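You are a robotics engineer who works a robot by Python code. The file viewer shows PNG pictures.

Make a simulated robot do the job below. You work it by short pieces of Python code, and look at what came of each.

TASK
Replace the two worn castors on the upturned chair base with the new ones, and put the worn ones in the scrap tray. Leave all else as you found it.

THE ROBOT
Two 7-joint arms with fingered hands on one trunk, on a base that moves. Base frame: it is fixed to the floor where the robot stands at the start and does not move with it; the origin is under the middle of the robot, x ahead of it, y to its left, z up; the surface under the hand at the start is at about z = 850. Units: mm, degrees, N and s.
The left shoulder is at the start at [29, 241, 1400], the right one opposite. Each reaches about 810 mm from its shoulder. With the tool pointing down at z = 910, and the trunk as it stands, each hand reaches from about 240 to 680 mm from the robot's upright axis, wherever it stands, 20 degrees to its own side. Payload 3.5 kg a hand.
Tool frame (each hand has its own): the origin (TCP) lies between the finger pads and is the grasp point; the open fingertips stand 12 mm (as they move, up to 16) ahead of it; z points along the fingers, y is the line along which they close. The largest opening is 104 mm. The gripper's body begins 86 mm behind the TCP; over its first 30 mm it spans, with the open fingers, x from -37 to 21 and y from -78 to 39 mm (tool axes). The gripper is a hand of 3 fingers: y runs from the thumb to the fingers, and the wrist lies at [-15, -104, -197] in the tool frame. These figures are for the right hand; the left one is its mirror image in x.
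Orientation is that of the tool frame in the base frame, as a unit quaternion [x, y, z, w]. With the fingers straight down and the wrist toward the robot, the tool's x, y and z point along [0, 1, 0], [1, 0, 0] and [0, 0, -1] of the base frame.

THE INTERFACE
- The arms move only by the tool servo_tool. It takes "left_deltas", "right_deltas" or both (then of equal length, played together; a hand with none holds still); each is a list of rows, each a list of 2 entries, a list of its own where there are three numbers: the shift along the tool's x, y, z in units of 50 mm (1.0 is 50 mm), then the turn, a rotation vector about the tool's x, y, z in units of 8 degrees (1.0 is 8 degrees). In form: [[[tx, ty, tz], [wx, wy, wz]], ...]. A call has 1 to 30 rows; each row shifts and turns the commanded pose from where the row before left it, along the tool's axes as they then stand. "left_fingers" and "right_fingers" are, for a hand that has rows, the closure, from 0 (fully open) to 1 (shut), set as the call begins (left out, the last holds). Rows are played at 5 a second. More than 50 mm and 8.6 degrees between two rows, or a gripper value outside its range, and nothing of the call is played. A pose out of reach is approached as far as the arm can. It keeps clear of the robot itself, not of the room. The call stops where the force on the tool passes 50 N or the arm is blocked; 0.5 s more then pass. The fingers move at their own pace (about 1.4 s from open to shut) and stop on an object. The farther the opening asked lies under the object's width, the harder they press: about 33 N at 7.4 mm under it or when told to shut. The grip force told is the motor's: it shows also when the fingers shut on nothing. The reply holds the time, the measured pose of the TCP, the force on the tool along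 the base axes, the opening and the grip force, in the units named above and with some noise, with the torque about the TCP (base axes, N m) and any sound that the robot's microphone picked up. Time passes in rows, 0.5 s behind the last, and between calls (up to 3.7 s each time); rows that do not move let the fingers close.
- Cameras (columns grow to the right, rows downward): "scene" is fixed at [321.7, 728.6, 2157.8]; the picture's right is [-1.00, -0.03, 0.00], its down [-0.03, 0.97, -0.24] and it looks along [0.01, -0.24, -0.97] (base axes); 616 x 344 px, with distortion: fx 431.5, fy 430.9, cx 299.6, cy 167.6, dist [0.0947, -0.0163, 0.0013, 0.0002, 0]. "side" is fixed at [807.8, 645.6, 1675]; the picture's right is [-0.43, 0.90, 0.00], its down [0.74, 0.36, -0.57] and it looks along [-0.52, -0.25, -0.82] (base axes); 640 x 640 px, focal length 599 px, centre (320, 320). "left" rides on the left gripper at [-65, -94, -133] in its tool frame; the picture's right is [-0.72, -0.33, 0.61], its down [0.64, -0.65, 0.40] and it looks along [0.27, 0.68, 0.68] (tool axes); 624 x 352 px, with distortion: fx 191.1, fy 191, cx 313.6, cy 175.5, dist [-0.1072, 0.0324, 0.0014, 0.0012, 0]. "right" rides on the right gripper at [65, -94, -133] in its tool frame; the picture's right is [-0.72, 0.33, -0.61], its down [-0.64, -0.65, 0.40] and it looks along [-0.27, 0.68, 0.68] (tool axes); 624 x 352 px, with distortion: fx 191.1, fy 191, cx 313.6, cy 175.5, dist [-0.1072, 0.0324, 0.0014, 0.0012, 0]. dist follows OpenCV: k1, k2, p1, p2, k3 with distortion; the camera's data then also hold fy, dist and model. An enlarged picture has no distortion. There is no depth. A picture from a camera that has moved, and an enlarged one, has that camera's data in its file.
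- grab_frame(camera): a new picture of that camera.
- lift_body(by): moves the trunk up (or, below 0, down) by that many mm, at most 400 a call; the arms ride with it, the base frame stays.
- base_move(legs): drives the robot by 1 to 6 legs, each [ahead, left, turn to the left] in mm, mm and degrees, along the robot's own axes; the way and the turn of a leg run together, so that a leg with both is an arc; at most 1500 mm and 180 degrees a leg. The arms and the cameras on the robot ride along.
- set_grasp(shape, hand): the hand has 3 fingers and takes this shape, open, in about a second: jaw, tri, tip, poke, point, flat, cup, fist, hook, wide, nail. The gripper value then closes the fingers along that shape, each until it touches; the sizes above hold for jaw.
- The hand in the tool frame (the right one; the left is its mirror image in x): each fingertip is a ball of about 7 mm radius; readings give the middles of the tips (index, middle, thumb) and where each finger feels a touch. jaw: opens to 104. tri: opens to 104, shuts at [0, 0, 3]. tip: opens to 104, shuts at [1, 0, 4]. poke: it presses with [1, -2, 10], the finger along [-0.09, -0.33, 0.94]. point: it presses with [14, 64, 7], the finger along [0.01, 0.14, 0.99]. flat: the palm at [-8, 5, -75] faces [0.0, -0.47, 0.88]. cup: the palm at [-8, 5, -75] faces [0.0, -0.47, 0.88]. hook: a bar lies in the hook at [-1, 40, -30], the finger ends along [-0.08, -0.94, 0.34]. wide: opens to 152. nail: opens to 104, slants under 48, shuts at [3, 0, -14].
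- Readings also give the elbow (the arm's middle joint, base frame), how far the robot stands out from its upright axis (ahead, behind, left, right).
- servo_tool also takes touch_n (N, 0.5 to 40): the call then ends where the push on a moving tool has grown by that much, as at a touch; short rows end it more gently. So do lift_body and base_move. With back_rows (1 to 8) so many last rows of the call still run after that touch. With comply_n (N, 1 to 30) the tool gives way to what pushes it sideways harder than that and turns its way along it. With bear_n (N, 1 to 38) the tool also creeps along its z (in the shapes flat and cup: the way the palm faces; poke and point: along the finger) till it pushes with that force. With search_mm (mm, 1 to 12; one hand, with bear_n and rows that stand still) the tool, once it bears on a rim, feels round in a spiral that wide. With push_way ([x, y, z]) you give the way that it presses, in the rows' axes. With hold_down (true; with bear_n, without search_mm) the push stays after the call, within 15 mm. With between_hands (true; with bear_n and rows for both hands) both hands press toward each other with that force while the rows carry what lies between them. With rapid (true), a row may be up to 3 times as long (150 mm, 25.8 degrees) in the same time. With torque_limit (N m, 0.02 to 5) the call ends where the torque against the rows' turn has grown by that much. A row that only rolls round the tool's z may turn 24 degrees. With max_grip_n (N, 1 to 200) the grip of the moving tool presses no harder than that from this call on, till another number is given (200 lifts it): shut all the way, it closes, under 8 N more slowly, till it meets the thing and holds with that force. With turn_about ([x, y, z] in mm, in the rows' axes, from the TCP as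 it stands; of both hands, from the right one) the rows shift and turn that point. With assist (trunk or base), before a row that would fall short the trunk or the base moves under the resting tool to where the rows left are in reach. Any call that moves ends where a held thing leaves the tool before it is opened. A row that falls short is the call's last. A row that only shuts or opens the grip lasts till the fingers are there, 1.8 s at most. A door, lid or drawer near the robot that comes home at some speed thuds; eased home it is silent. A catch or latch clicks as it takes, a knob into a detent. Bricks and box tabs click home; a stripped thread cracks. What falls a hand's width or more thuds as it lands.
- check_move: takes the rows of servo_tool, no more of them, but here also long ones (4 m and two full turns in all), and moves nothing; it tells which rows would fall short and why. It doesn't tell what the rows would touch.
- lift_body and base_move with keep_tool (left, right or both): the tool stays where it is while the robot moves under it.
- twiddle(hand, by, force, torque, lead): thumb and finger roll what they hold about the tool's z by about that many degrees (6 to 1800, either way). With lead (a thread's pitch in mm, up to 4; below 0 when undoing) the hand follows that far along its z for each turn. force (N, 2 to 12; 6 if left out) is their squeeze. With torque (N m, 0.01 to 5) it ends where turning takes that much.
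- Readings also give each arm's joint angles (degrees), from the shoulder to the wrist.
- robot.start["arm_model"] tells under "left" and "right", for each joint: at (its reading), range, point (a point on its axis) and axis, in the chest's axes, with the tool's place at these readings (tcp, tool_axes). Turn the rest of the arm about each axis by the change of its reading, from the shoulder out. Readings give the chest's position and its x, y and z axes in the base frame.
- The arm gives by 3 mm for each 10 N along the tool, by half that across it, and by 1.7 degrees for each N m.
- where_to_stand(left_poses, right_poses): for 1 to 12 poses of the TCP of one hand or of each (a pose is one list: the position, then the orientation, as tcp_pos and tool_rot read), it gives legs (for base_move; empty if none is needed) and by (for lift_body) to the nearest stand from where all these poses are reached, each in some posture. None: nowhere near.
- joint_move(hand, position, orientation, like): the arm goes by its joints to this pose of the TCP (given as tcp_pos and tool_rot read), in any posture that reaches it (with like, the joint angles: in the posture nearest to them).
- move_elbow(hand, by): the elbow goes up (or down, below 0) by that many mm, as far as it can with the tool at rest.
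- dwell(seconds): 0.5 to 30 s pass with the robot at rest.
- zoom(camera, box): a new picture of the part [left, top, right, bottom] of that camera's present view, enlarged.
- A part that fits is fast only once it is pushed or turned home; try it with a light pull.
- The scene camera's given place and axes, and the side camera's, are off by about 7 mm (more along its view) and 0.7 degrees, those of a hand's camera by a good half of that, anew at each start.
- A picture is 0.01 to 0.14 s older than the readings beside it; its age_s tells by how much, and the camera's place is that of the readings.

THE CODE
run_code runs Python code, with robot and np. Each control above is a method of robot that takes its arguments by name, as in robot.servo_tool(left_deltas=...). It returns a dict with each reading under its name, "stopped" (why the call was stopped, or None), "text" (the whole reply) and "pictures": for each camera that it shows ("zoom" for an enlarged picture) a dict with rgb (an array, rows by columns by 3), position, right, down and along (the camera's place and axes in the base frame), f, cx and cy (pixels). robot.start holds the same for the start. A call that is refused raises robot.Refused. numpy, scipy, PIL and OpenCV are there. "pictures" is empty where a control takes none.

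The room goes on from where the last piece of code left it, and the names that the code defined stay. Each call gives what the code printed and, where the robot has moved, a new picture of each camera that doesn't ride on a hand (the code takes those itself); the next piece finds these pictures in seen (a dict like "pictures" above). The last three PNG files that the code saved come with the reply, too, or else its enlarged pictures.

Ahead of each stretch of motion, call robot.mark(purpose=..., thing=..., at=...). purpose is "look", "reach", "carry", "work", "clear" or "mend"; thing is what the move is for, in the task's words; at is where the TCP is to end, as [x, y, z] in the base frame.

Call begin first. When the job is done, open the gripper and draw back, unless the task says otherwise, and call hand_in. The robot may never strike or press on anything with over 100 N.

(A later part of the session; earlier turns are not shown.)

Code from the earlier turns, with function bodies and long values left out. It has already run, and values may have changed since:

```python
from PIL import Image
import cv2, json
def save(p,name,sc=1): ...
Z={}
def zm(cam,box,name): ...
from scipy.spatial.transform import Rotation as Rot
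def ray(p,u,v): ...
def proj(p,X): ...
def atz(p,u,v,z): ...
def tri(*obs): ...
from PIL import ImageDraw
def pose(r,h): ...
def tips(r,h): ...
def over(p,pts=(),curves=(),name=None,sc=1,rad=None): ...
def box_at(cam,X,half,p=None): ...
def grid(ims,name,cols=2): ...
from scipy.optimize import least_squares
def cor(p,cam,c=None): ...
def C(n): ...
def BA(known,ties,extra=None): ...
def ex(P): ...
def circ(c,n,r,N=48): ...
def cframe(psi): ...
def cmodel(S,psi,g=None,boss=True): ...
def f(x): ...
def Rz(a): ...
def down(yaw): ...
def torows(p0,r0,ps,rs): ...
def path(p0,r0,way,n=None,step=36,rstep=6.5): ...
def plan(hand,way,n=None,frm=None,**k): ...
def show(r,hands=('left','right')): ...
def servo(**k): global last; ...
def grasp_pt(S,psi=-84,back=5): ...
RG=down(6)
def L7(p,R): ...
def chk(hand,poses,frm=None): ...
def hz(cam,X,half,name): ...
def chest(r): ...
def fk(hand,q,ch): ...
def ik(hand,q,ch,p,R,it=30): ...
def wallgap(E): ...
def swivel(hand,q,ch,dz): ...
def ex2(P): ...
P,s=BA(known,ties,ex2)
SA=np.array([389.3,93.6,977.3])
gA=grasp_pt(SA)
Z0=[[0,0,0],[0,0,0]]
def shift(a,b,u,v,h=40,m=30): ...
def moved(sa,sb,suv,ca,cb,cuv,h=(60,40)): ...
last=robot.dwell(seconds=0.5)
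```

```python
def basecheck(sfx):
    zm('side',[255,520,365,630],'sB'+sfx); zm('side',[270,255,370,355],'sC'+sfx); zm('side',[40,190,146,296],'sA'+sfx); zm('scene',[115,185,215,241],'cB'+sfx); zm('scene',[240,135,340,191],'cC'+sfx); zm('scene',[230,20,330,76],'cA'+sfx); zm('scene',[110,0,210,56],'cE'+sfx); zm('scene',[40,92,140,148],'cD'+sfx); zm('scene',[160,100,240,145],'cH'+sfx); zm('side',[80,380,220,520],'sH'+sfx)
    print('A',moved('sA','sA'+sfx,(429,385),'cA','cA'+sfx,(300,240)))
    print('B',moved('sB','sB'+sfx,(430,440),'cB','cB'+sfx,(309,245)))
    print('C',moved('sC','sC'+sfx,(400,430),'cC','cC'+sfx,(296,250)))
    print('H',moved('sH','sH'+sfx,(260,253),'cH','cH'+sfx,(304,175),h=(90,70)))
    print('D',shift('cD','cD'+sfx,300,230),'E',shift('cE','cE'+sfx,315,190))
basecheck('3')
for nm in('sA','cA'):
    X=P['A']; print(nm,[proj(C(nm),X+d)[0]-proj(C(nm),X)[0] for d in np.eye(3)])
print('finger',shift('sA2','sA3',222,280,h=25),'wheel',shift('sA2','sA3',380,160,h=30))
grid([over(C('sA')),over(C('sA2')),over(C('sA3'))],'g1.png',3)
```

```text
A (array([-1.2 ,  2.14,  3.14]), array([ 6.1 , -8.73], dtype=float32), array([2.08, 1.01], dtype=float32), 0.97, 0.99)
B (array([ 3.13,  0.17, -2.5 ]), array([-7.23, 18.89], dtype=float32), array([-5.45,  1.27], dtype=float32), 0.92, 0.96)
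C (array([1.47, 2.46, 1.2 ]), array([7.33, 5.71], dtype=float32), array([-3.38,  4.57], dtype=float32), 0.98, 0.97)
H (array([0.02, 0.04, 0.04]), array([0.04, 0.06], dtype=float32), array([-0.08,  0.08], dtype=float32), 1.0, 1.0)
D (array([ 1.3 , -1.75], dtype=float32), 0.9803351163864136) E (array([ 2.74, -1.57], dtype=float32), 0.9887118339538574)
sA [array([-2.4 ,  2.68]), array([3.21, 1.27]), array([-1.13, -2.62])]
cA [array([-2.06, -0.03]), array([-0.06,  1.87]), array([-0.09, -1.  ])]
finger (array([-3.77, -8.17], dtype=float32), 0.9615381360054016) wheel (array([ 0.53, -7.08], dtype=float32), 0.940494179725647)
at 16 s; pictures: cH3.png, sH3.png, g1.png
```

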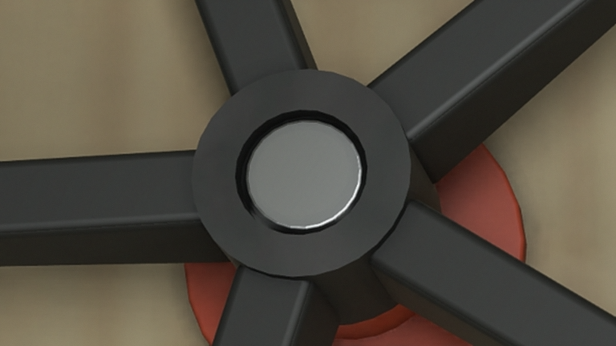

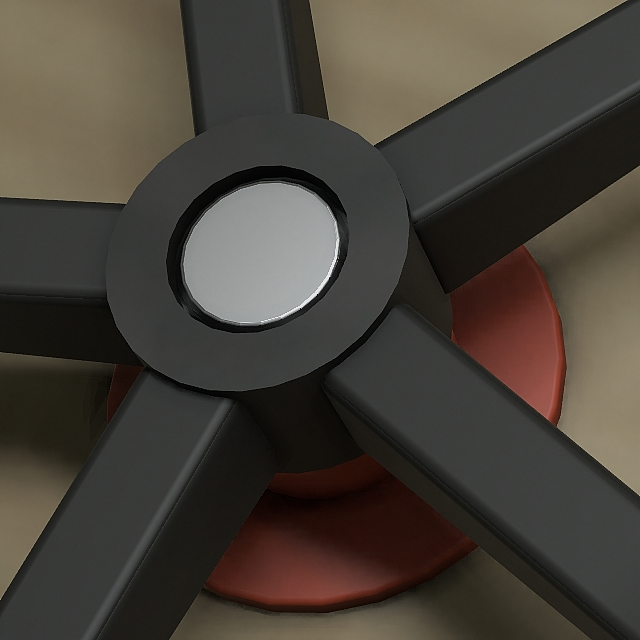

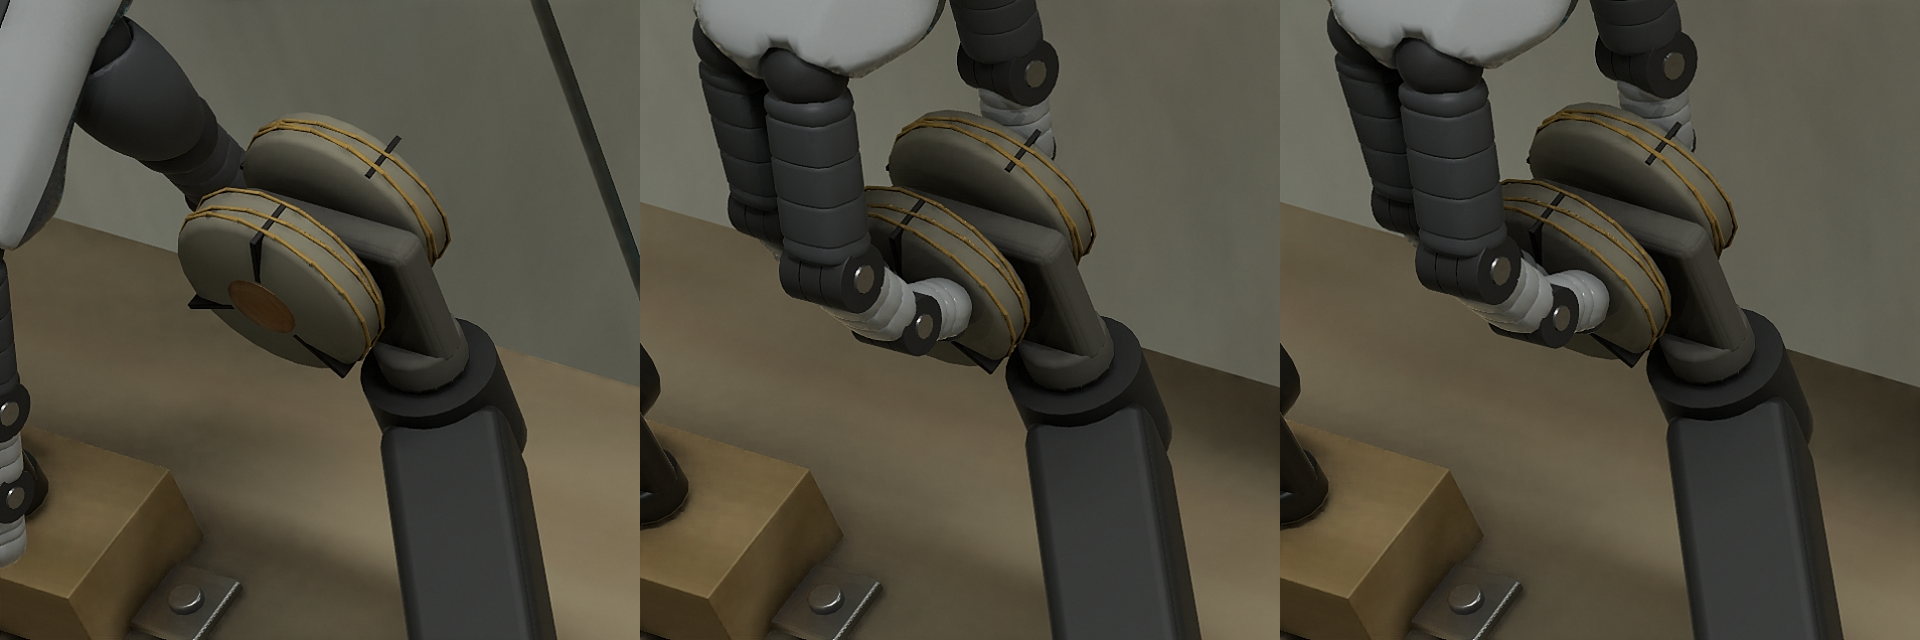

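```python
servo(left_deltas=[[[0,0,-2.5/50],[0,0,0]]]*4+[Z0]*2,touch_n=14)
print(last['left_fingertips'])
basecheck('4')
print('finger',shift('sA3','sA4',220,272,h=25,m=45),'wheel',shift('sA3','sA4',380,153,h=30,m=45))
grid([over(C('sA3')),over(C('sA4')),over(C('sH3')),over(C('sH4'))],'g1.png',2)
```

```text
t 17.7 stopped: stopped in row 5 (left hand): the force on the tool changed by as much as was asked; the commanded pose now lies on the row's line, as far along as the tool got
left [ 391.1   79.1 1035.3] rot [-0.08  0.24  5.35] F [1.7, 0.0, -0.1] T [0.03, -0.08, -0.02] open 32.8 grip 32.9
right [ 434.3 -166.4  918.3] rot [-0.32  0.    6.16] F [0.1, 0.6, 0.3] T [-0.02, 0.0, -0.02] open 77.3 grip 0.1
  | left_touch: [[-4.2, 20.9, 4.1], [10.8, 19.6, 2.7], [-0.7, -22.2, 3.2]]
  | left joints allow a turn about the tool's z of: [170.0, -60.0]
  | heard: pop
  | stops so far: 1
  | stopped in row 5 (left hand): the force on the tool changed by as much as was asked; the commanded pose now lies on the row's line, as far along as the tool got
[[-3.5, 25.3, 3.9], [11.2, 24.6, 2.8], [-1.3, -27.4, 2.6]]
A (array([-1.21,  0.68,  0.05]), array([ 4.97, -2.52], dtype=float32), array([2.45, 1.3 ], dtype=float32), 0.68, 0.93)
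B (array([ 1.43, -0.7 , -0.12]), array([-6.76,  5.77], dtype=float32), array([-3.  , -1.52], dtype=float32), 0.97, 0.99)
C (array([ 0.56,  0.96, -0.  ]), array([2.89, 3.41], dtype=float32), array([-1.27,  2.  ], dtype=float32), 0.98, 0.99)
H (array([-0.02, -0.03,  0.  ]), array([-0.04, -0.1 ], dtype=float32), array([ 0.05, -0.1 ], dtype=float32), 0.99, 1.0)
D (array([ 0.62, -3.74], dtype=float32), 0.9815241694450378) E (array([ 3.27, -1.75], dtype=float32), 0.9923853874206543)
finger (array([-4.  , -9.58], dtype=float32), 0.9681558012962341) wheel (array([ -9.16, -14.87], dtype=float32), 0.7959499359130859)
at 18 s; pictures: scene, side, cH4.png, sH4.png, g1.png
```

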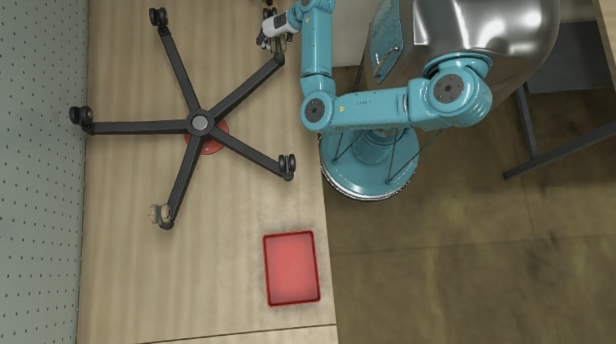

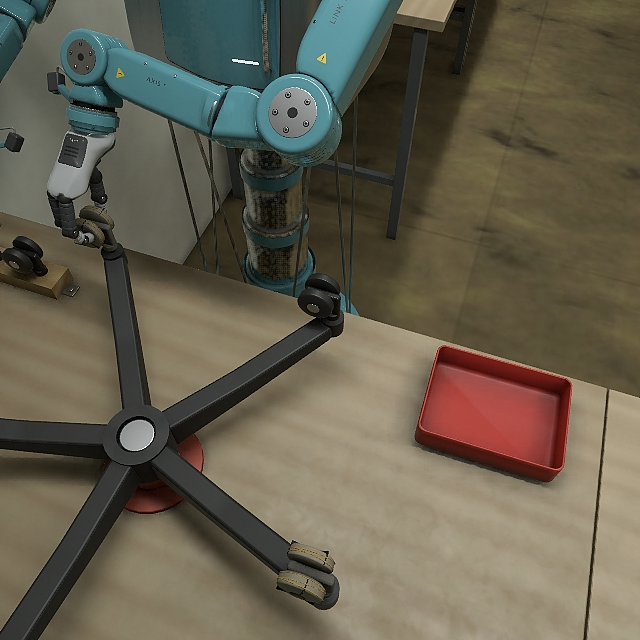

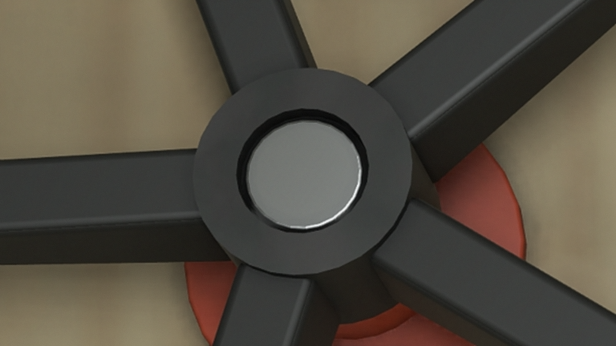

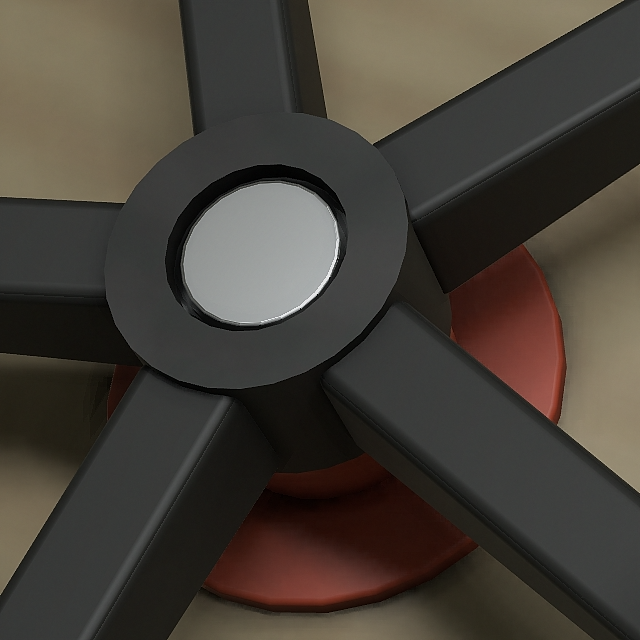

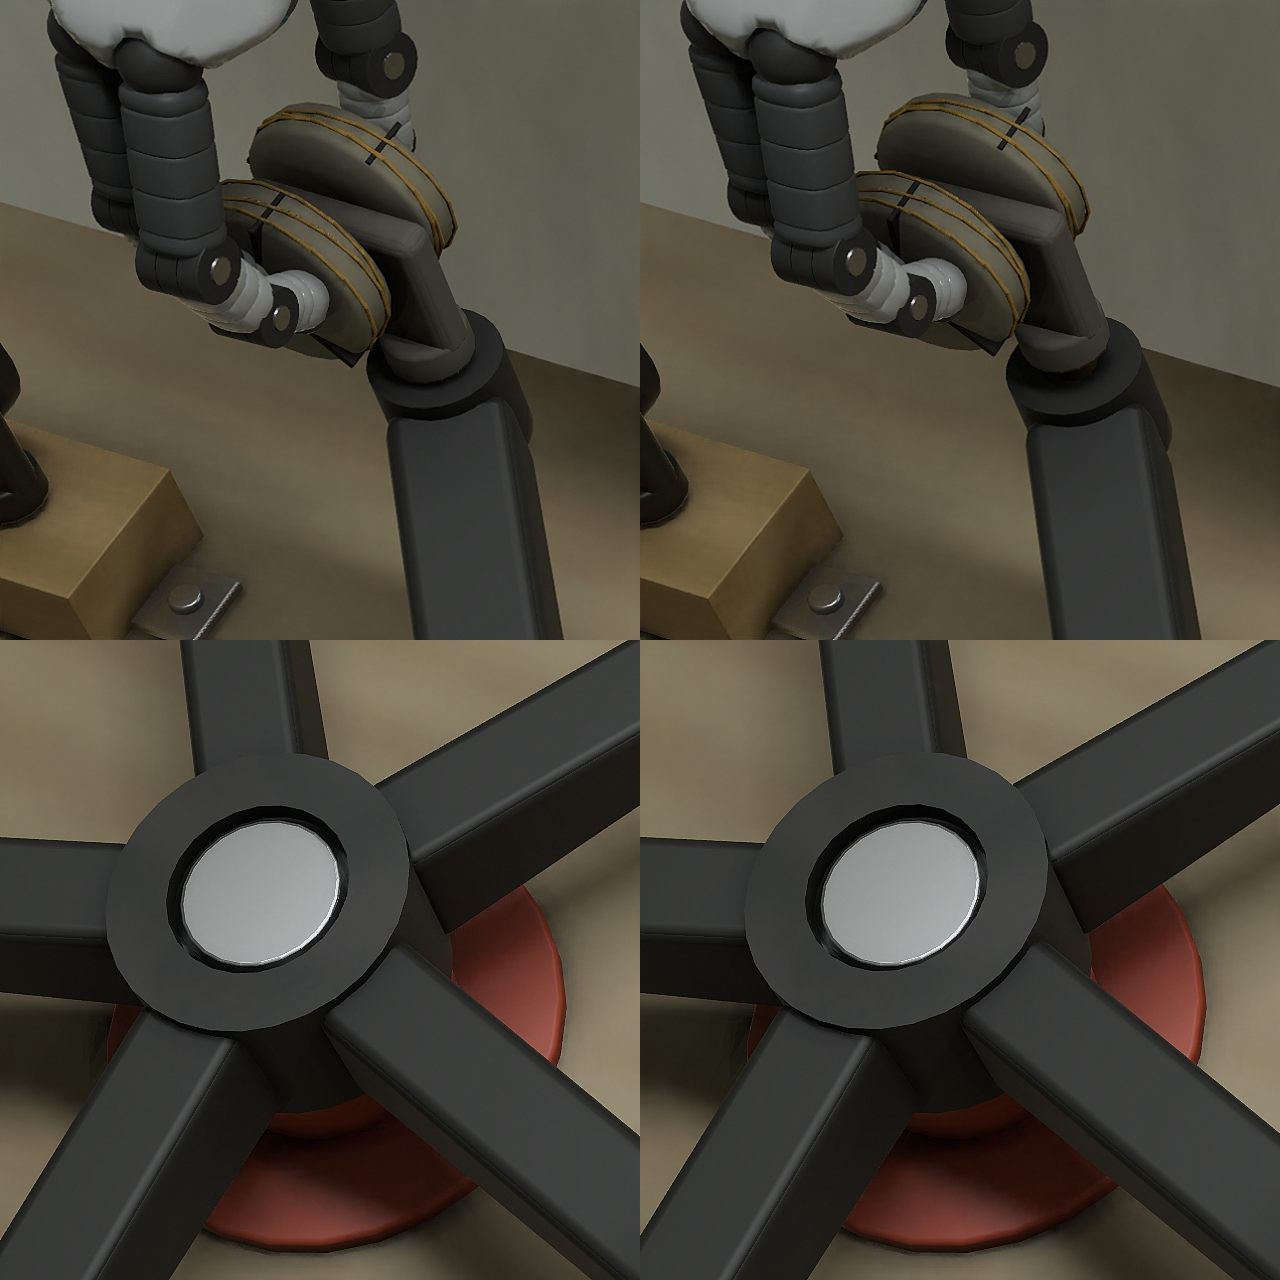

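```python
p,R=pose(last,'left')
robot.mark(purpose='work',thing='near worn castor',at=list(map(float,p+[0,0,35])))
servo(left_deltas=plan('left',[(p+[0,0,35],None)],n=6))
print(last['left_fingertips'])
zm('side',[40,180,146,286],'s7'); zm('scene',[230,10,330,66],'c7'); hz('left',gA,90,'l7'); hz('right',SA+[0,0,30],70,'r7')
grid([over(C('s7')),over(C('c7')),over(C('l7')),over(C('r7'))],'g1.png',2)
```

```text
t 19.3 stopped: None
left [ 390.8   80.2 1068.2] rot [0.   0.32 5.35] F [0.2, -0.3, -1.6] T [0.01, 0.03, -0.02] open 32.6 grip 33.0
right [ 434.4 -166.4  918.5] rot [-0.32  0.    6.16] F [0.9, 0.2, 0.8] T [-0.02, 0.02, -0.02] open 77.3 grip 0.1
  | left_touch: [[-3.8, 20.8, 4.4], [10.6, 21.1, 3.0], [0.2, -23.0, 2.6]]
  | left joints allow a turn about the tool's z of: [170.0, -60.0]
  | stops so far: 1
[[-3.5, 25.3, 3.9], [11.2, 24.6, 2.8], [-0.2, -28.2, 2.7]]
at 19 s; pictures: scene, side, l7.png, r7.png, g1.png
```

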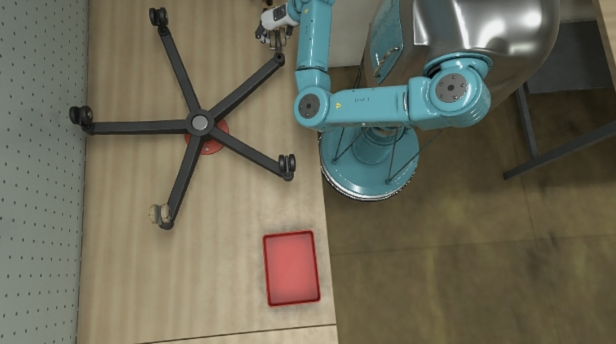

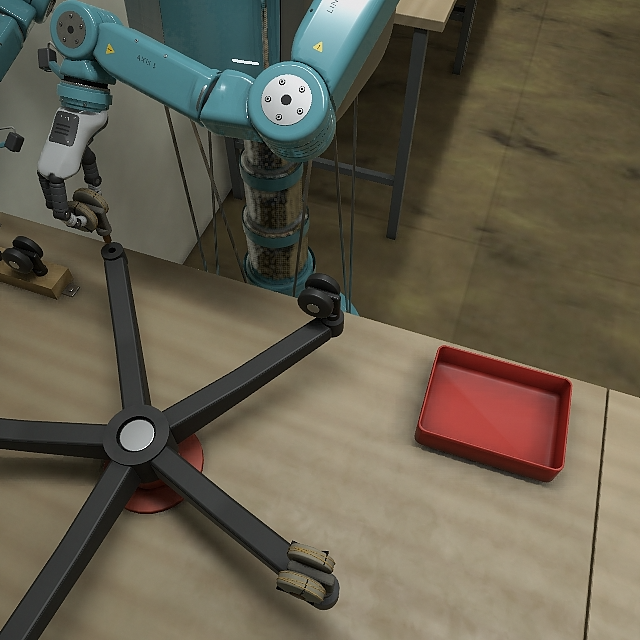

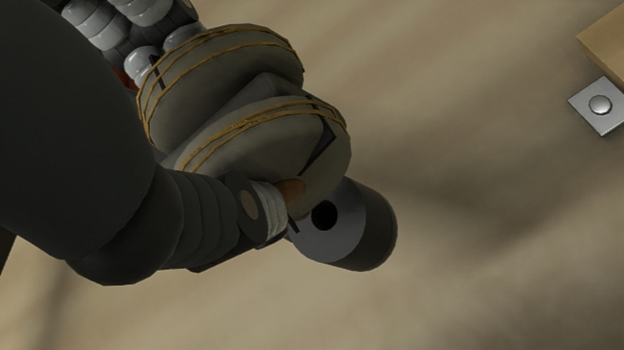

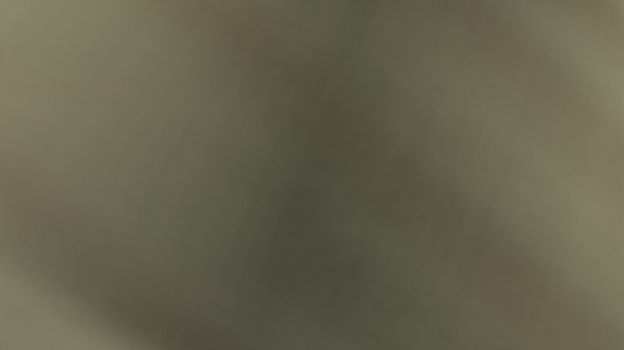

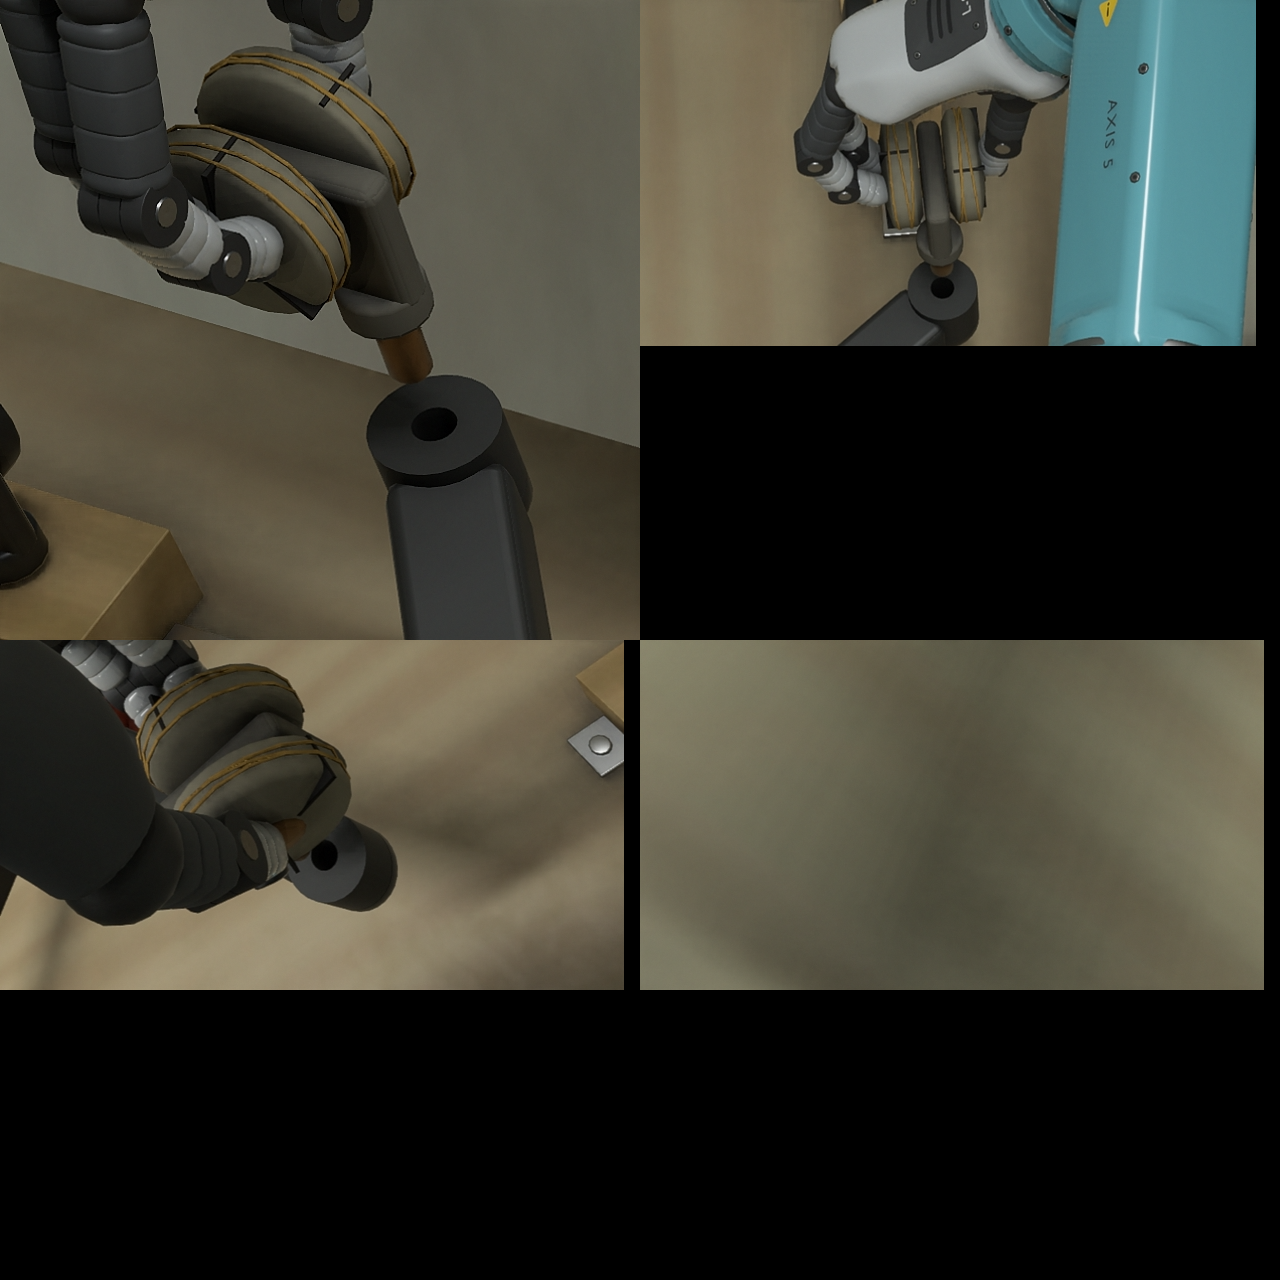

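```python
HA,res=tri((C('s7'),434,424),(C('c7'),302,288),(C('l7'),324,215)); print('hole',HA,res,tri((C('s7'),434,424),(C('c7'),302,288)))
print('tip',tri((C('s7'),412,367),(C('c7'),302,268)),'collar',tri((C('s7'),386,306),(C('c7'),300,243)))
tipW=tri((C('s7'),412,367),(C('c7'),302,268))[0]; p,R=pose(last,'left'); tipT=R.inv().apply(tipW-p); print(tipT)
RT=RG*Rot.from_euler('y',38,degrees=True)
pT=np.array([347,652,903.]); print('tip at',pT+RT.apply(tipT),'axle',pT+RT.apply([-5,0,9]))
Lr=plan('left',[([402,150,1100],None),([425,400,1122],down(6)*Rot.from_euler('y',10,degrees=True)),([375,600,1040],None),([348,648,950],RT),(pT+[0,0,12],RT)],step=45)
pr,Rr0=pose(last,'right'); g2=np.array([433.2,-162.5,919.]); hovA=np.array([HA[0],HA[1],0])+cframe(-84)[0]*12.3+[0,0,1052]
Rr=plan('right',[(g2,RG)],n=2)+[Z0]*5+plan('right',[(g2+[0,0,14],None),(g2+[0,0,34],None),([428,-125,1020],None),([405,0,1062],None),(hovA,RG)],frm=(g2,RG),n=len(Lr)-7 if len(Lr)>24 else 18)
print(len(Lr),len(Rr)); N=max(len(Lr),len(Rr)); Lr+= [Z0]*(N-len(Lr)); Rr+=[Z0]*(N-len(Rr))
def sim(hand,rows,verbose=False):
    p,R=pose(last,hand); q=np.array(last[hand+'_joint angles']); ch=chest(last); out=[]
    for t_,w_ in rows:
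        p=p+R.apply(np.array(t_)*50); R=R*Rot.from_rotvec(np.radians(np.array(w_)*8)); q=ik(hand,q,ch,p,R,60); E=fk(hand,q,ch)[2][3]; out.append(np.r_[p,E,wallgap(E)])
    return np.array(out)
print(np.c_[sim('left',Lr)[:,:3],sim('right',Rr)].round())
print(robot.check_move(left_deltas=Lr,right_deltas=Rr)['text'])
```

```text
hole [388.22  94.85 979.87] [0.42 0.07 0.48] (array([388.11,  95.25, 980.25]), array([0.13, 0.13]))
tip (array([ 387.32,   95.36, 1000.61]), array([0.12, 0.12])) collar (array([ 387.2 ,   94.65, 1022.26]), array([0.3, 0.3]))
[15.4  -1.67 67.6 ]
tip at [339.72 705.29 859.21] axle [346.83 653.59 892.83]
20 25
[[ 392.   89. 1073.  434. -164.  919.   63. -260. 1156.   63.]
 [ 396.  112. 1086.  433. -162.  919.   63. -259. 1156.   64.]
 [ 402.  148. 1100.  433. -162.  919.   63. -259. 1156.   64.]
 [ 407.  186. 1106.  433. -162.  919.   63. -259. 1156.   64.]
 [ 411.  225. 1111.  433. -162.  919.   63. -259. 1156.   64.]
 [ 416.  266. 1115.  433. -162.  919.   63. -259. 1156.   64.]
 [ 420.  306. 1119.  433. -162.  919.   63. -259. 1156.   64.]
 [ 423.  346. 1121.  433. -162.  925.   63. -261. 1157.   62.]
 [ 425.  385. 1122.  433. -162.  938.   63. -265. 1160.   58.]
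 [ 424.  423. 1121.  433. -162.  959.   64. -271. 1165.   52.]
 [ 418.  463. 1113.  432. -155.  981.   66. -274. 1168.   48.]
 [ 409.  503. 1099.  431. -143. 1001.   70. -274. 1168.   49.]
 [ 397.  541. 1081.  429. -129. 1017.   76. -271. 1167.   51.]
 [ 385.  574. 1061.  426. -115. 1027.   81. -265. 1164.   56.]
 [ 375.  601. 1039.  423.  -97. 1037.   87. -258. 1159.   63.]
 [ 363.  624. 1010.  420.  -77. 1046.   95. -248. 1154.   73.]
 [ 351.  642.  973.  416.  -55. 1053.  103. -235. 1148.   84.]
 [ 348.  649.  943.  411.  -33. 1059.  111. -221. 1143.   98.]
 [ 347.  652.  923.  407.  -11. 1062.  117. -206. 1137.  112.]
 [ 347.  652.  915.  403.    9. 1062.  123. -191. 1133.  127.]
 [ 347.  652.  915.  399.   30. 1061.  127. -176. 1128.  141.]
 [ 347.  652.  915.  395.   51. 1059.  130. -161. 1125.  157.]
 [ 347.  652.  915.  392.   68. 1056.  132. -148. 1122.  169.]
 [ 347.  652.  915.  390.   79. 1053.  132. -140. 1120.  177.]
 [ 347.  652.  915.  390.   83. 1052.  132. -137. 1120.  180.]]
every row is in reach
left fingertips at the last pose, as now bent (base frame): [[371.0, 653.0, 911.0], [370.0, 664.0, 921.0], [318.0, 650.0, 914.0]]
right fingertips at the last pose, as now bent (base frame): [[435.0, 94.0, 1049.0], [437.0, 77.0, 1049.0], [344.0, 78.0, 1050.0]]
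at 19 s; pictures: scene, side
```

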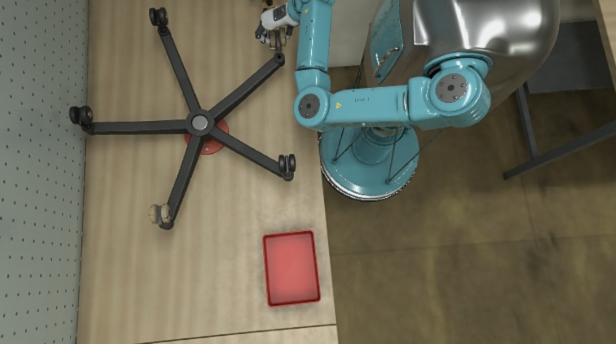

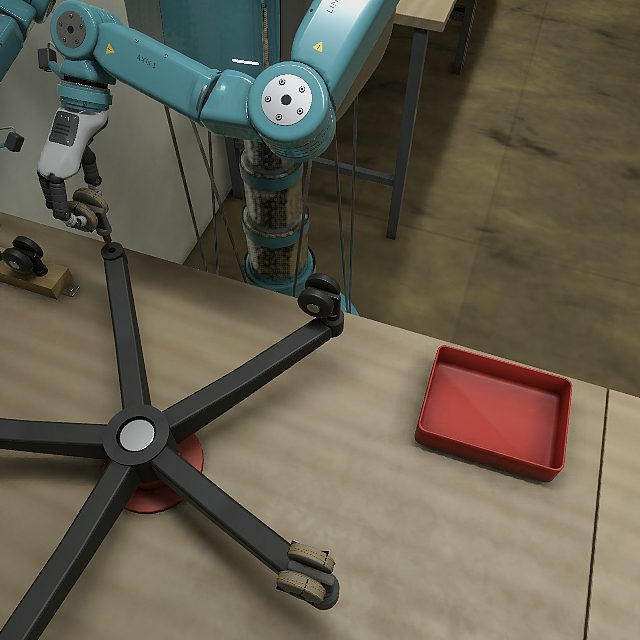

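```python
hovA[2]=1056
Lr=plan('left',[([402,150,1100],None),([425,400,1122],down(6)*Rot.from_euler('y',10,degrees=True)),([375,600,1040],None),([348,648,955],RT),(pT+[0,0,15],RT)],n=26)
Rr=plan('right',[(g2,RG)],n=2)+[Z0]*5+plan('right',[(g2+[0,0,14],None),(g2+[0,0,34],None),([428,-125,1022],None),([405,0,1064],None),(hovA,RG)],frm=(g2,RG),n=19)
robot.mark(purpose='carry',thing='worn castor to the scrap tray (left hand), new castor to the empty socket (right hand)',at=list(map(float,pT)))
servo(left_deltas=Lr,right_deltas=Rr,right_fingers=1.0)
print(last['right_fingertips'],last['right_elbow'])
zm('side',[40,180,146,286],'s8'); zm('scene',[230,10,330,66],'c8'); hz('right',HA+[0,0,25],90,'r8'); hz('side',pT,90,'s8t')
grid([over(C('s8')),over(C('s8t')),over(C('c8')),over(C('r8'))],'g1.png',2)
```

```text
t 24.9 stopped: None
left [346.2 651.3 918.9] rot [37.91  1.73  6.03] F [0.0, 0.1, -1.0] T [-0.02, 0.0, -0.04] open 32.2 grip 33.4
right [ 389.7   83.  1055.6] rot [0.16 0.   6.  ] F [0.3, 0.3, -2.2] T [-0.02, -0.03, 0.01] open 31.9 grip 33.3
  | left_touch: [[-4.9, 21.6, 4.2], [10.7, 21.3, 4.7], [-0.5, -23.1, 3.0]]
  | right_touch: [[2.6, 20.1, 3.5], [-12.3, 20.2, 3.7], [-1.6, -25.1, 3.2]]
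  | left joints allow a turn about the tool's z of: [230.0, -160.0]
  | right joints allow a turn about the tool's z of: [40.0, -240.0]
  | stops so far: 1
[[4.5, 23.2, 3.7], [-12.2, 24.5, 4.3], [-1.5, -29.2, 3.4]] [135.2, -137.5, 1117.8]
at 25 s; pictures: scene, side, r8.png, s8t.png, g1.png
```

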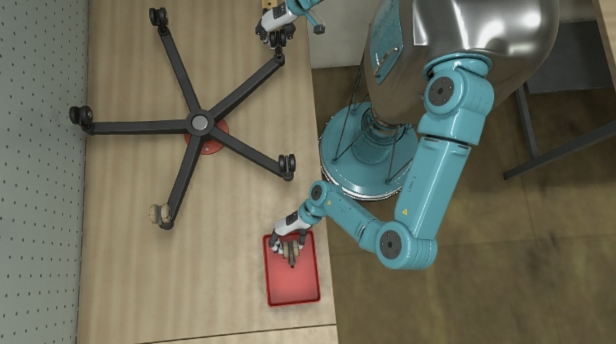

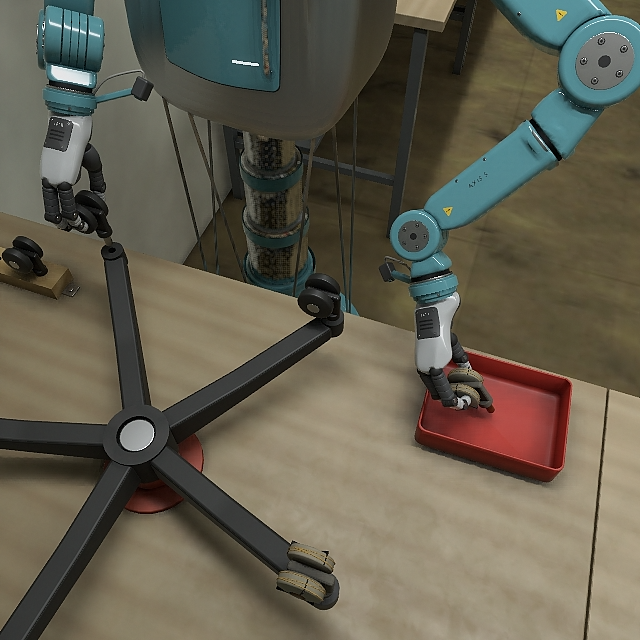

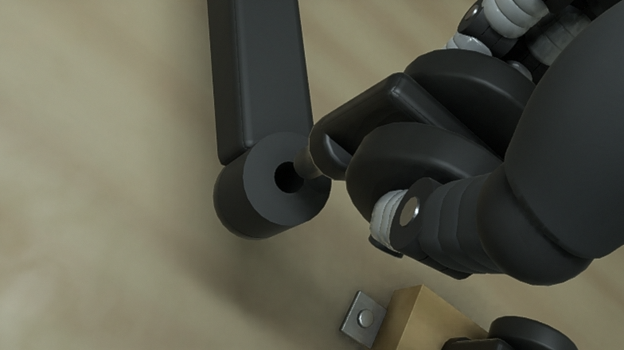

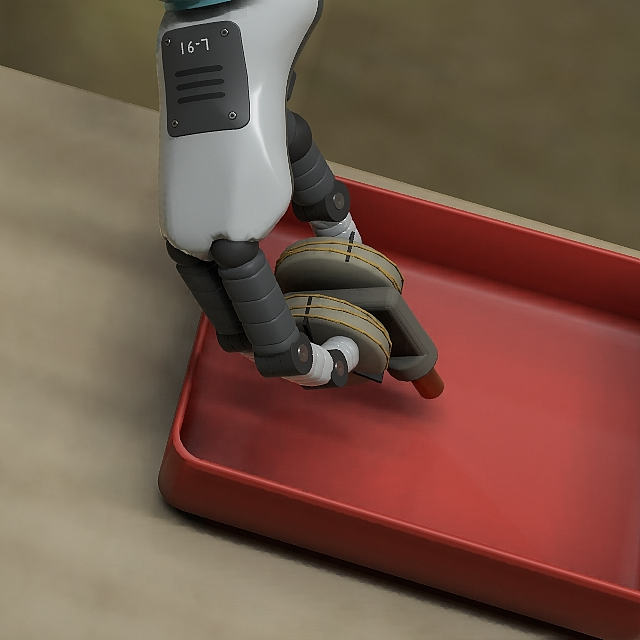

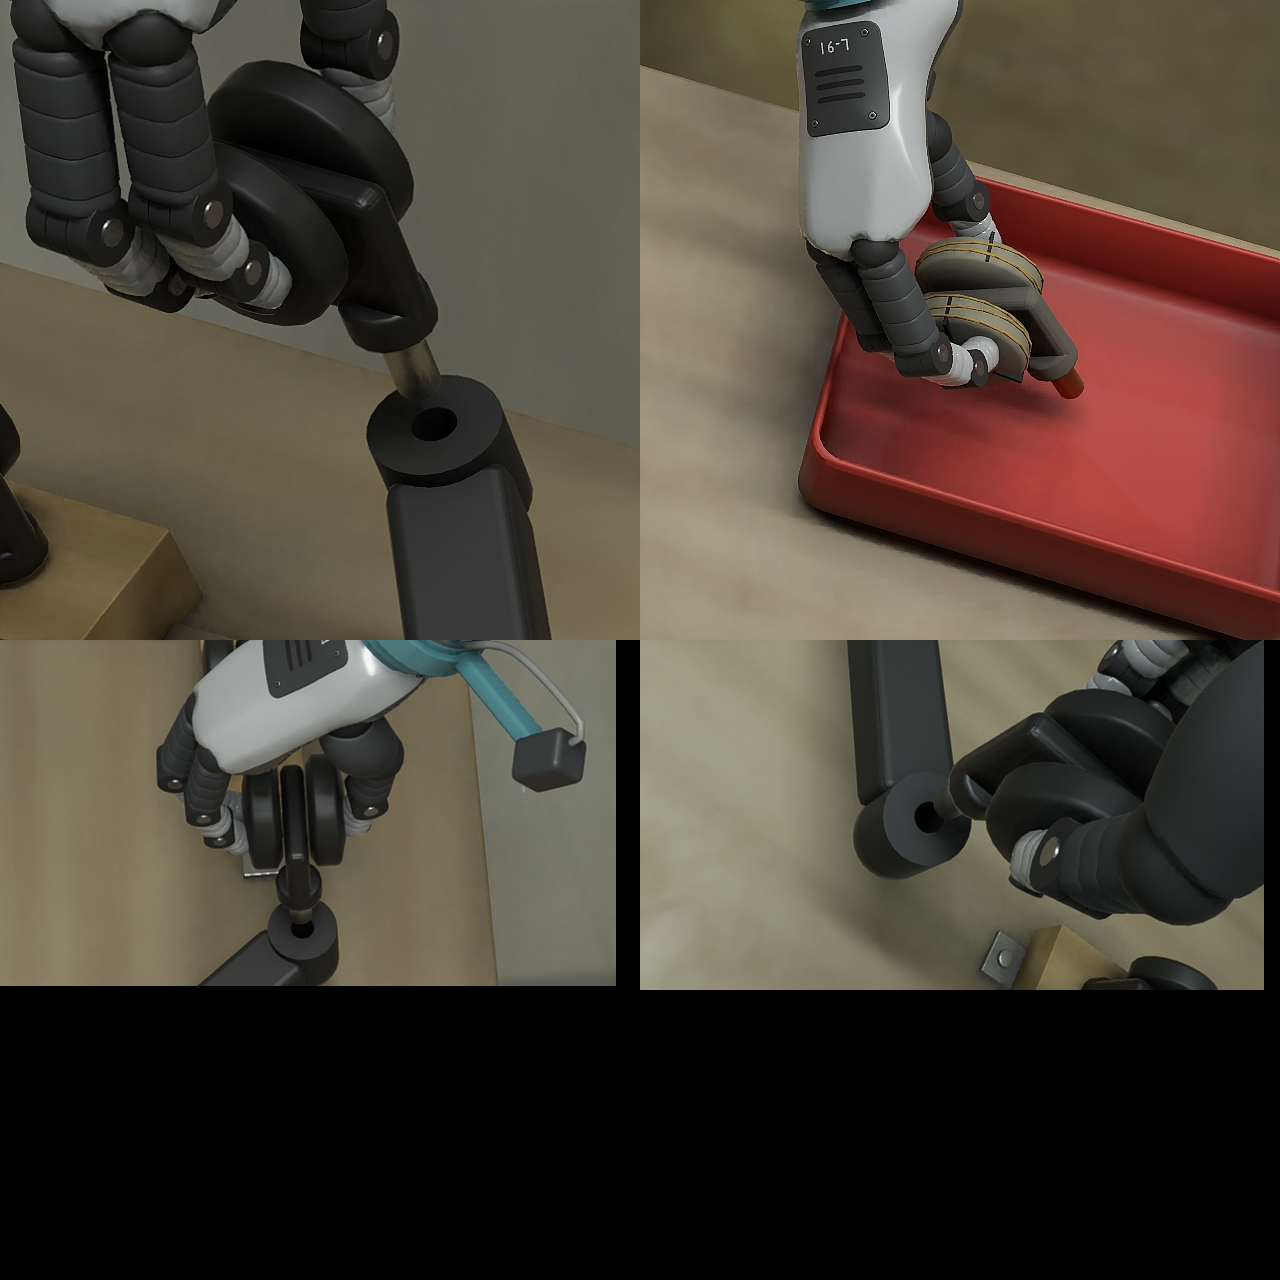

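```python
p,R=pose(last,'left')
robot.mark(purpose='carry',thing='worn castor into the scrap tray',at=list(map(float,pT)))
servo(left_deltas=torows(p,R,[p-[0,0,4*k] for k in range(1,7)],[R]*6),touch_n=2.0)
def crop(n,u,v,h,sc,pts=(),curves=(),ticks=True):
    im=over(C(n),pts,curves,sc=sc); u0,v0=int(u-h),int(v-h)
    im=im.crop((u0*sc,v0*sc,(u0+2*h)*sc,(v0+2*h)*sc))
    im=Image.fromarray((255*(np.asarray(im)/255.)**0.65).astype(np.uint8))
    if ticks:
        d=ImageDraw.Draw(im)
        for a in range(-(-u0//10)*10,u0+2*h,10):
            x=(a-u0+.5)*sc; d.line([x,0,x,6],fill=(255,255,0))
            if a%20==0: d.text((x-8,7),str(a),fill=(255,255,0))
        for a in range(-(-v0//10)*10,v0+2*h,10):
            y=(a-v0+.5)*sc; d.line([0,y,6,y],fill=(255,255,0))
            if a%20==0: d.text((8,y-5),str(a),fill=(255,255,0))
    return im
hz('right',HA+[0,0,20],52,'r9')
def stem_curves(tip,ax=(0,0,1),L=22):
    ax=np.array(ax,float); ax/=np.linalg.norm(ax)
    return [circ(tip,ax,5.5),circ(tip+ax*L,ax,5.5),circ(tip+ax*L,ax,11.5)]
tip0=np.array([387.3,94.6,993.5])
cv=[circ(HA,[0,0,1],5.9),circ(HA,[0,0,1],17)]+stem_curves(tip0)
u,v=proj(C('r9'),HA+[0,0,20])[0]
grid([crop('s8',420,380,100,3),crop('c8',302,268,50,6),crop('r9',u,v,100,3),crop('s8',420,380,100,3,curves=cv),crop('c8',302,268,50,6,curves=cv),crop('r9',u,v,100,3,curves=cv)],'g1.png',3)
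```

```text
t 26.7 stopped: stopped in row 6 (left hand): the force on the tool changed by as much as was asked; the commanded pose now lies on the row's line, as far along as the tool got
left [348.5 650.6 902.4] rot [37.91  1.73  6.03] F [0.6, 0.1, -0.8] T [0.0, 0.03, -0.01] open 32.1 grip 33.3
right [ 389.5   82.6 1055.6] rot [0.16 0.   6.  ] F [-0.2, 0.0, -0.7] T [0.0, 0.0, -0.03] open 31.5 grip 32.9
  | left_touch: [[-4.8, 21.0, 4.1], [10.7, 20.9, 3.6], [0.9, -23.3, 3.0]]
  | right_touch: [[4.6, 20.0, 5.2], [-12.6, 19.9, 4.0], [-2.0, -23.5, 2.7]]
  | left joints allow a turn about the tool's z of: [220.0, -150.0]
  | stops so far: 1
  | stopped in row 6 (left hand): the force on the tool changed by as much as was asked; the commanded pose now lies on the row's line, as far along as the tool got
at 27 s; pictures: scene, side, r9.png, g1.png
```

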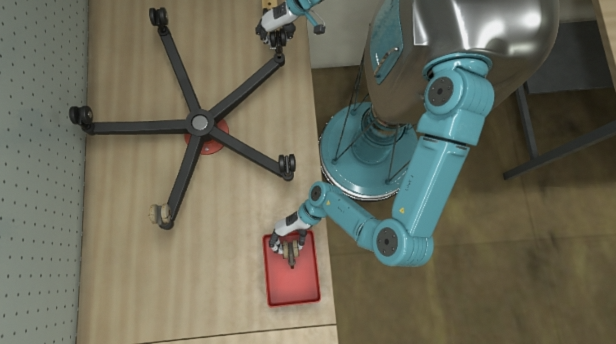

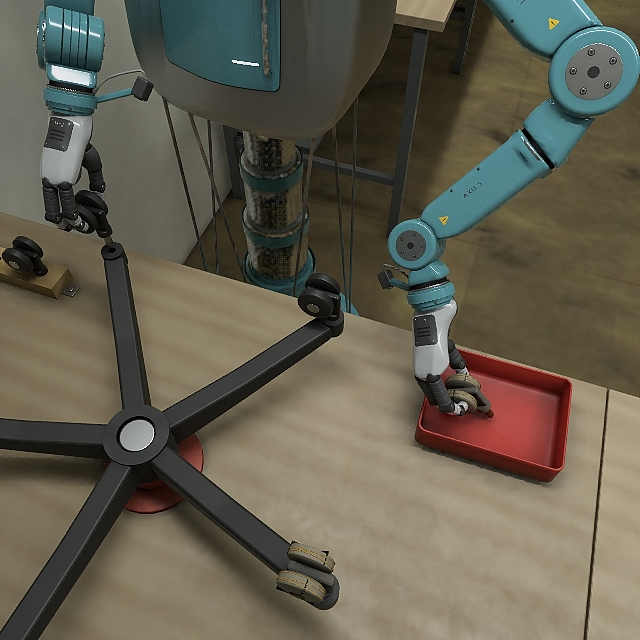

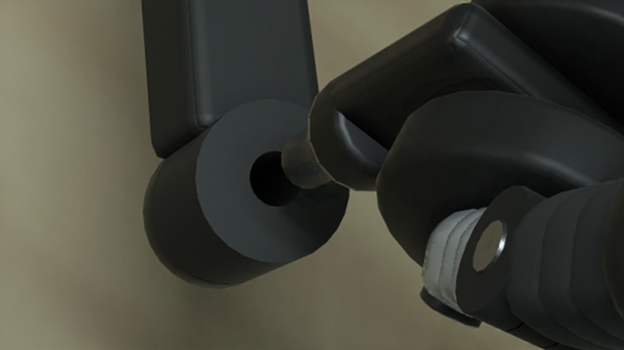

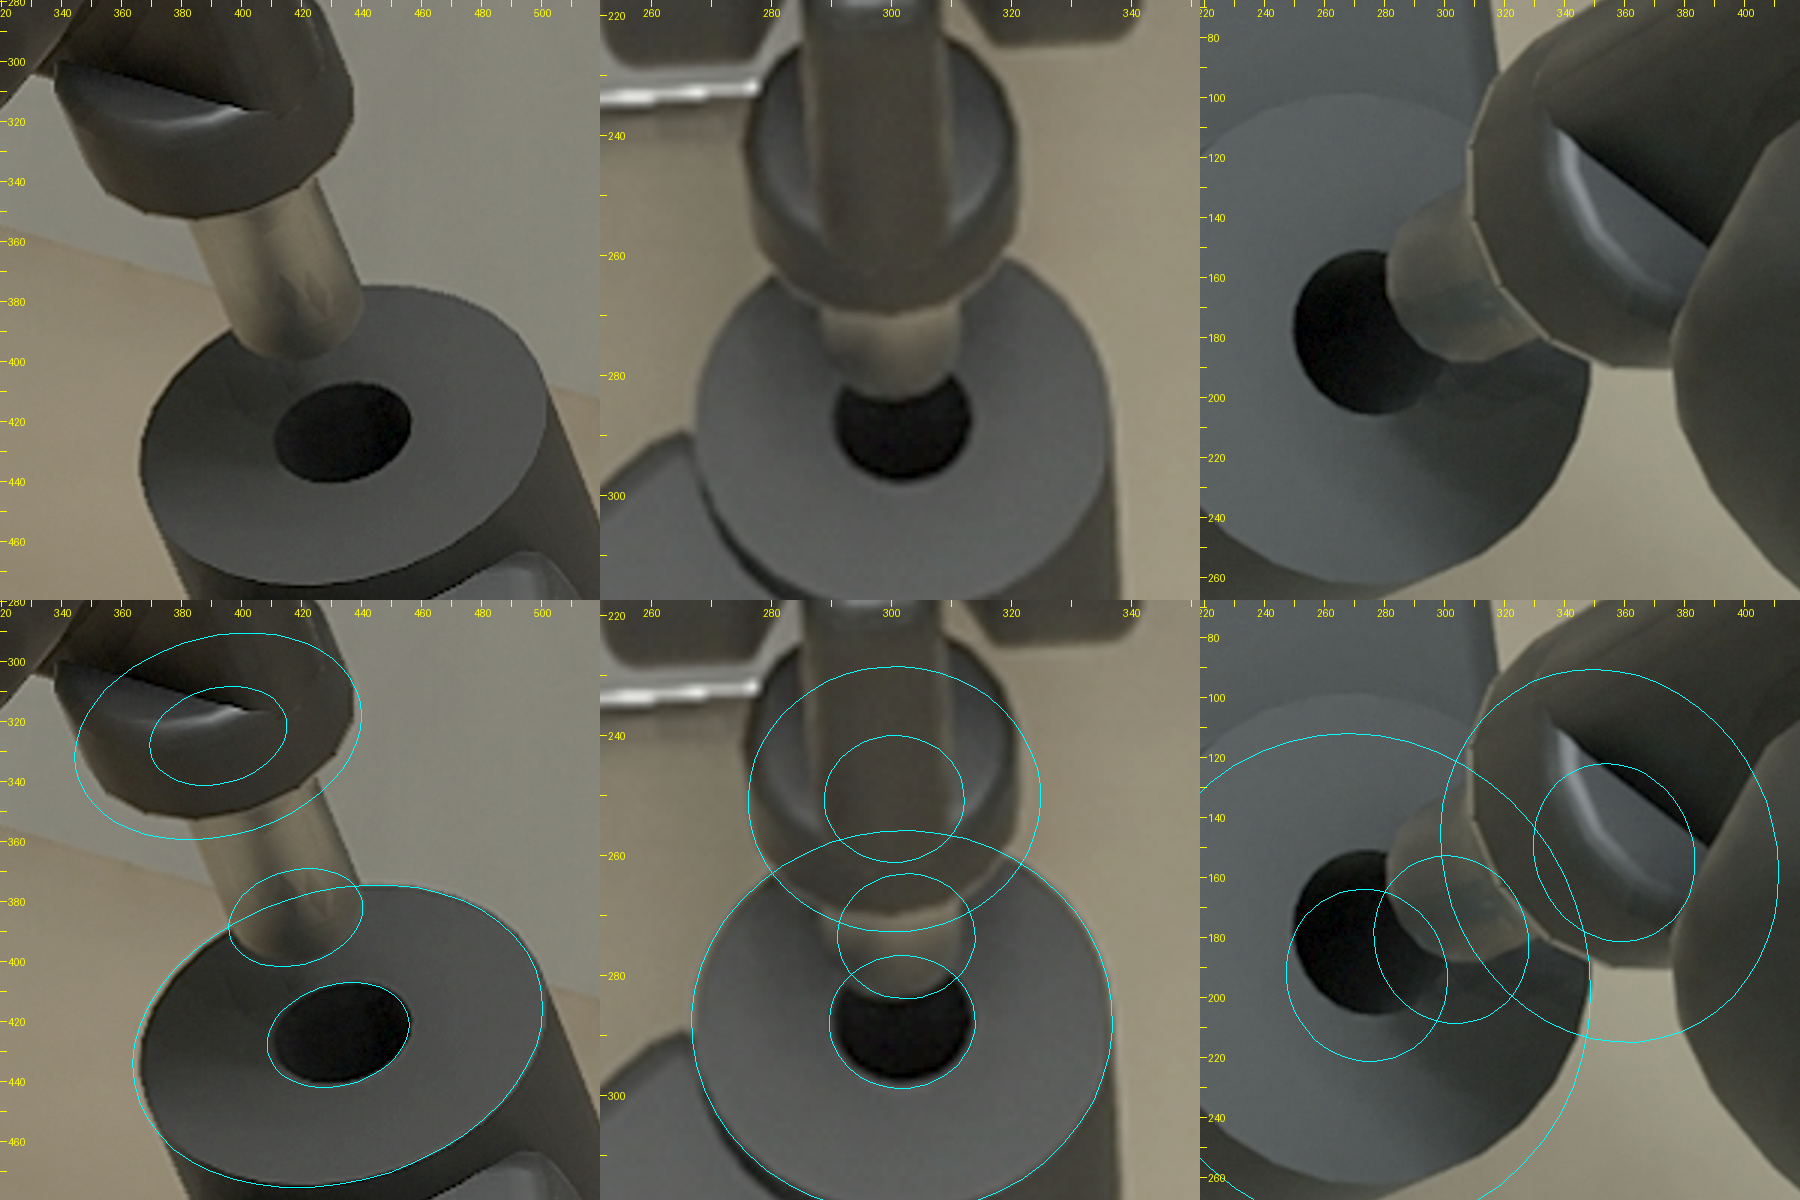

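```python
def rel(hole,H,pts):
    """triangulate points after shifting each view so that the hole lies at H"""
    off={n:proj(C(n),H)[0]-np.array(uv) for n,uv in hole.items()}; out=[]
    for pt in pts:
        Xs=[]
        def f(X): return np.concatenate([(proj(C(n),X)[0]-off[n]-np.array(uv)) for n,uv in pt.items()])
        s=least_squares(f,H+[0,0,20]); print('  rel',s.x-H,'res',s.fun); out.append(s.x)
    return out
tip,col=rel({'s8':(433.3,423.7),'c8':(302,287.5),'r9':(276,178)},HA,[{'s8':(418,383.5),'c8':(300,273.7),'r9':(306.5,160)},{'s8':(392,319.5),'c8':(299,249.5),'r9':(361,131)}])
ax=(col-tip)/np.linalg.norm(col-tip); print('axis',ax,np.degrees(np.arcsin(ax[:2])),np.linalg.norm(col-tip))
p,R=pose(last,'right'); print('tip in tool',R.inv().apply(tip-p))
cv=[circ(HA,[0,0,1],5.7)]+stem_curves(tip,ax,np.linalg.norm(col-tip))
grid([crop('s8',420,380,100,3,curves=cv),crop('c8',302,268,50,6,curves=cv)],'g1.png',2)
p,R=pose(last,'left')
Lr=[Z0]*3+plan('left',[(p+[0,-8,30],None),(p+[0,-10,90],None),([335,620,1090],RG)],step=40)
print(robot.check_move(left_deltas=Lr)['text'],len(Lr))
```

```text
rel [-0.22  0.39 14.88] res [ 0.16  0.4   1.1  -0.53  0.22 -0.25]
  rel [-0.69  0.4  37.58] res [ 0.65  0.45  1.01  0.03  0.77 -0.07]
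axis [-0.02  0.    1.  ] [-1.2   0.02] 22.707001199011383
tip in tool [12.56 -0.18 60.88]
every row is in reach
left fingertips at the last pose, as now bent (base frame): [[359.0, 618.0, 1085.0], [357.0, 634.0, 1085.0], [305.0, 618.0, 1087.0]] 12
at 27 s; pictures: scene, side, g1.png
```

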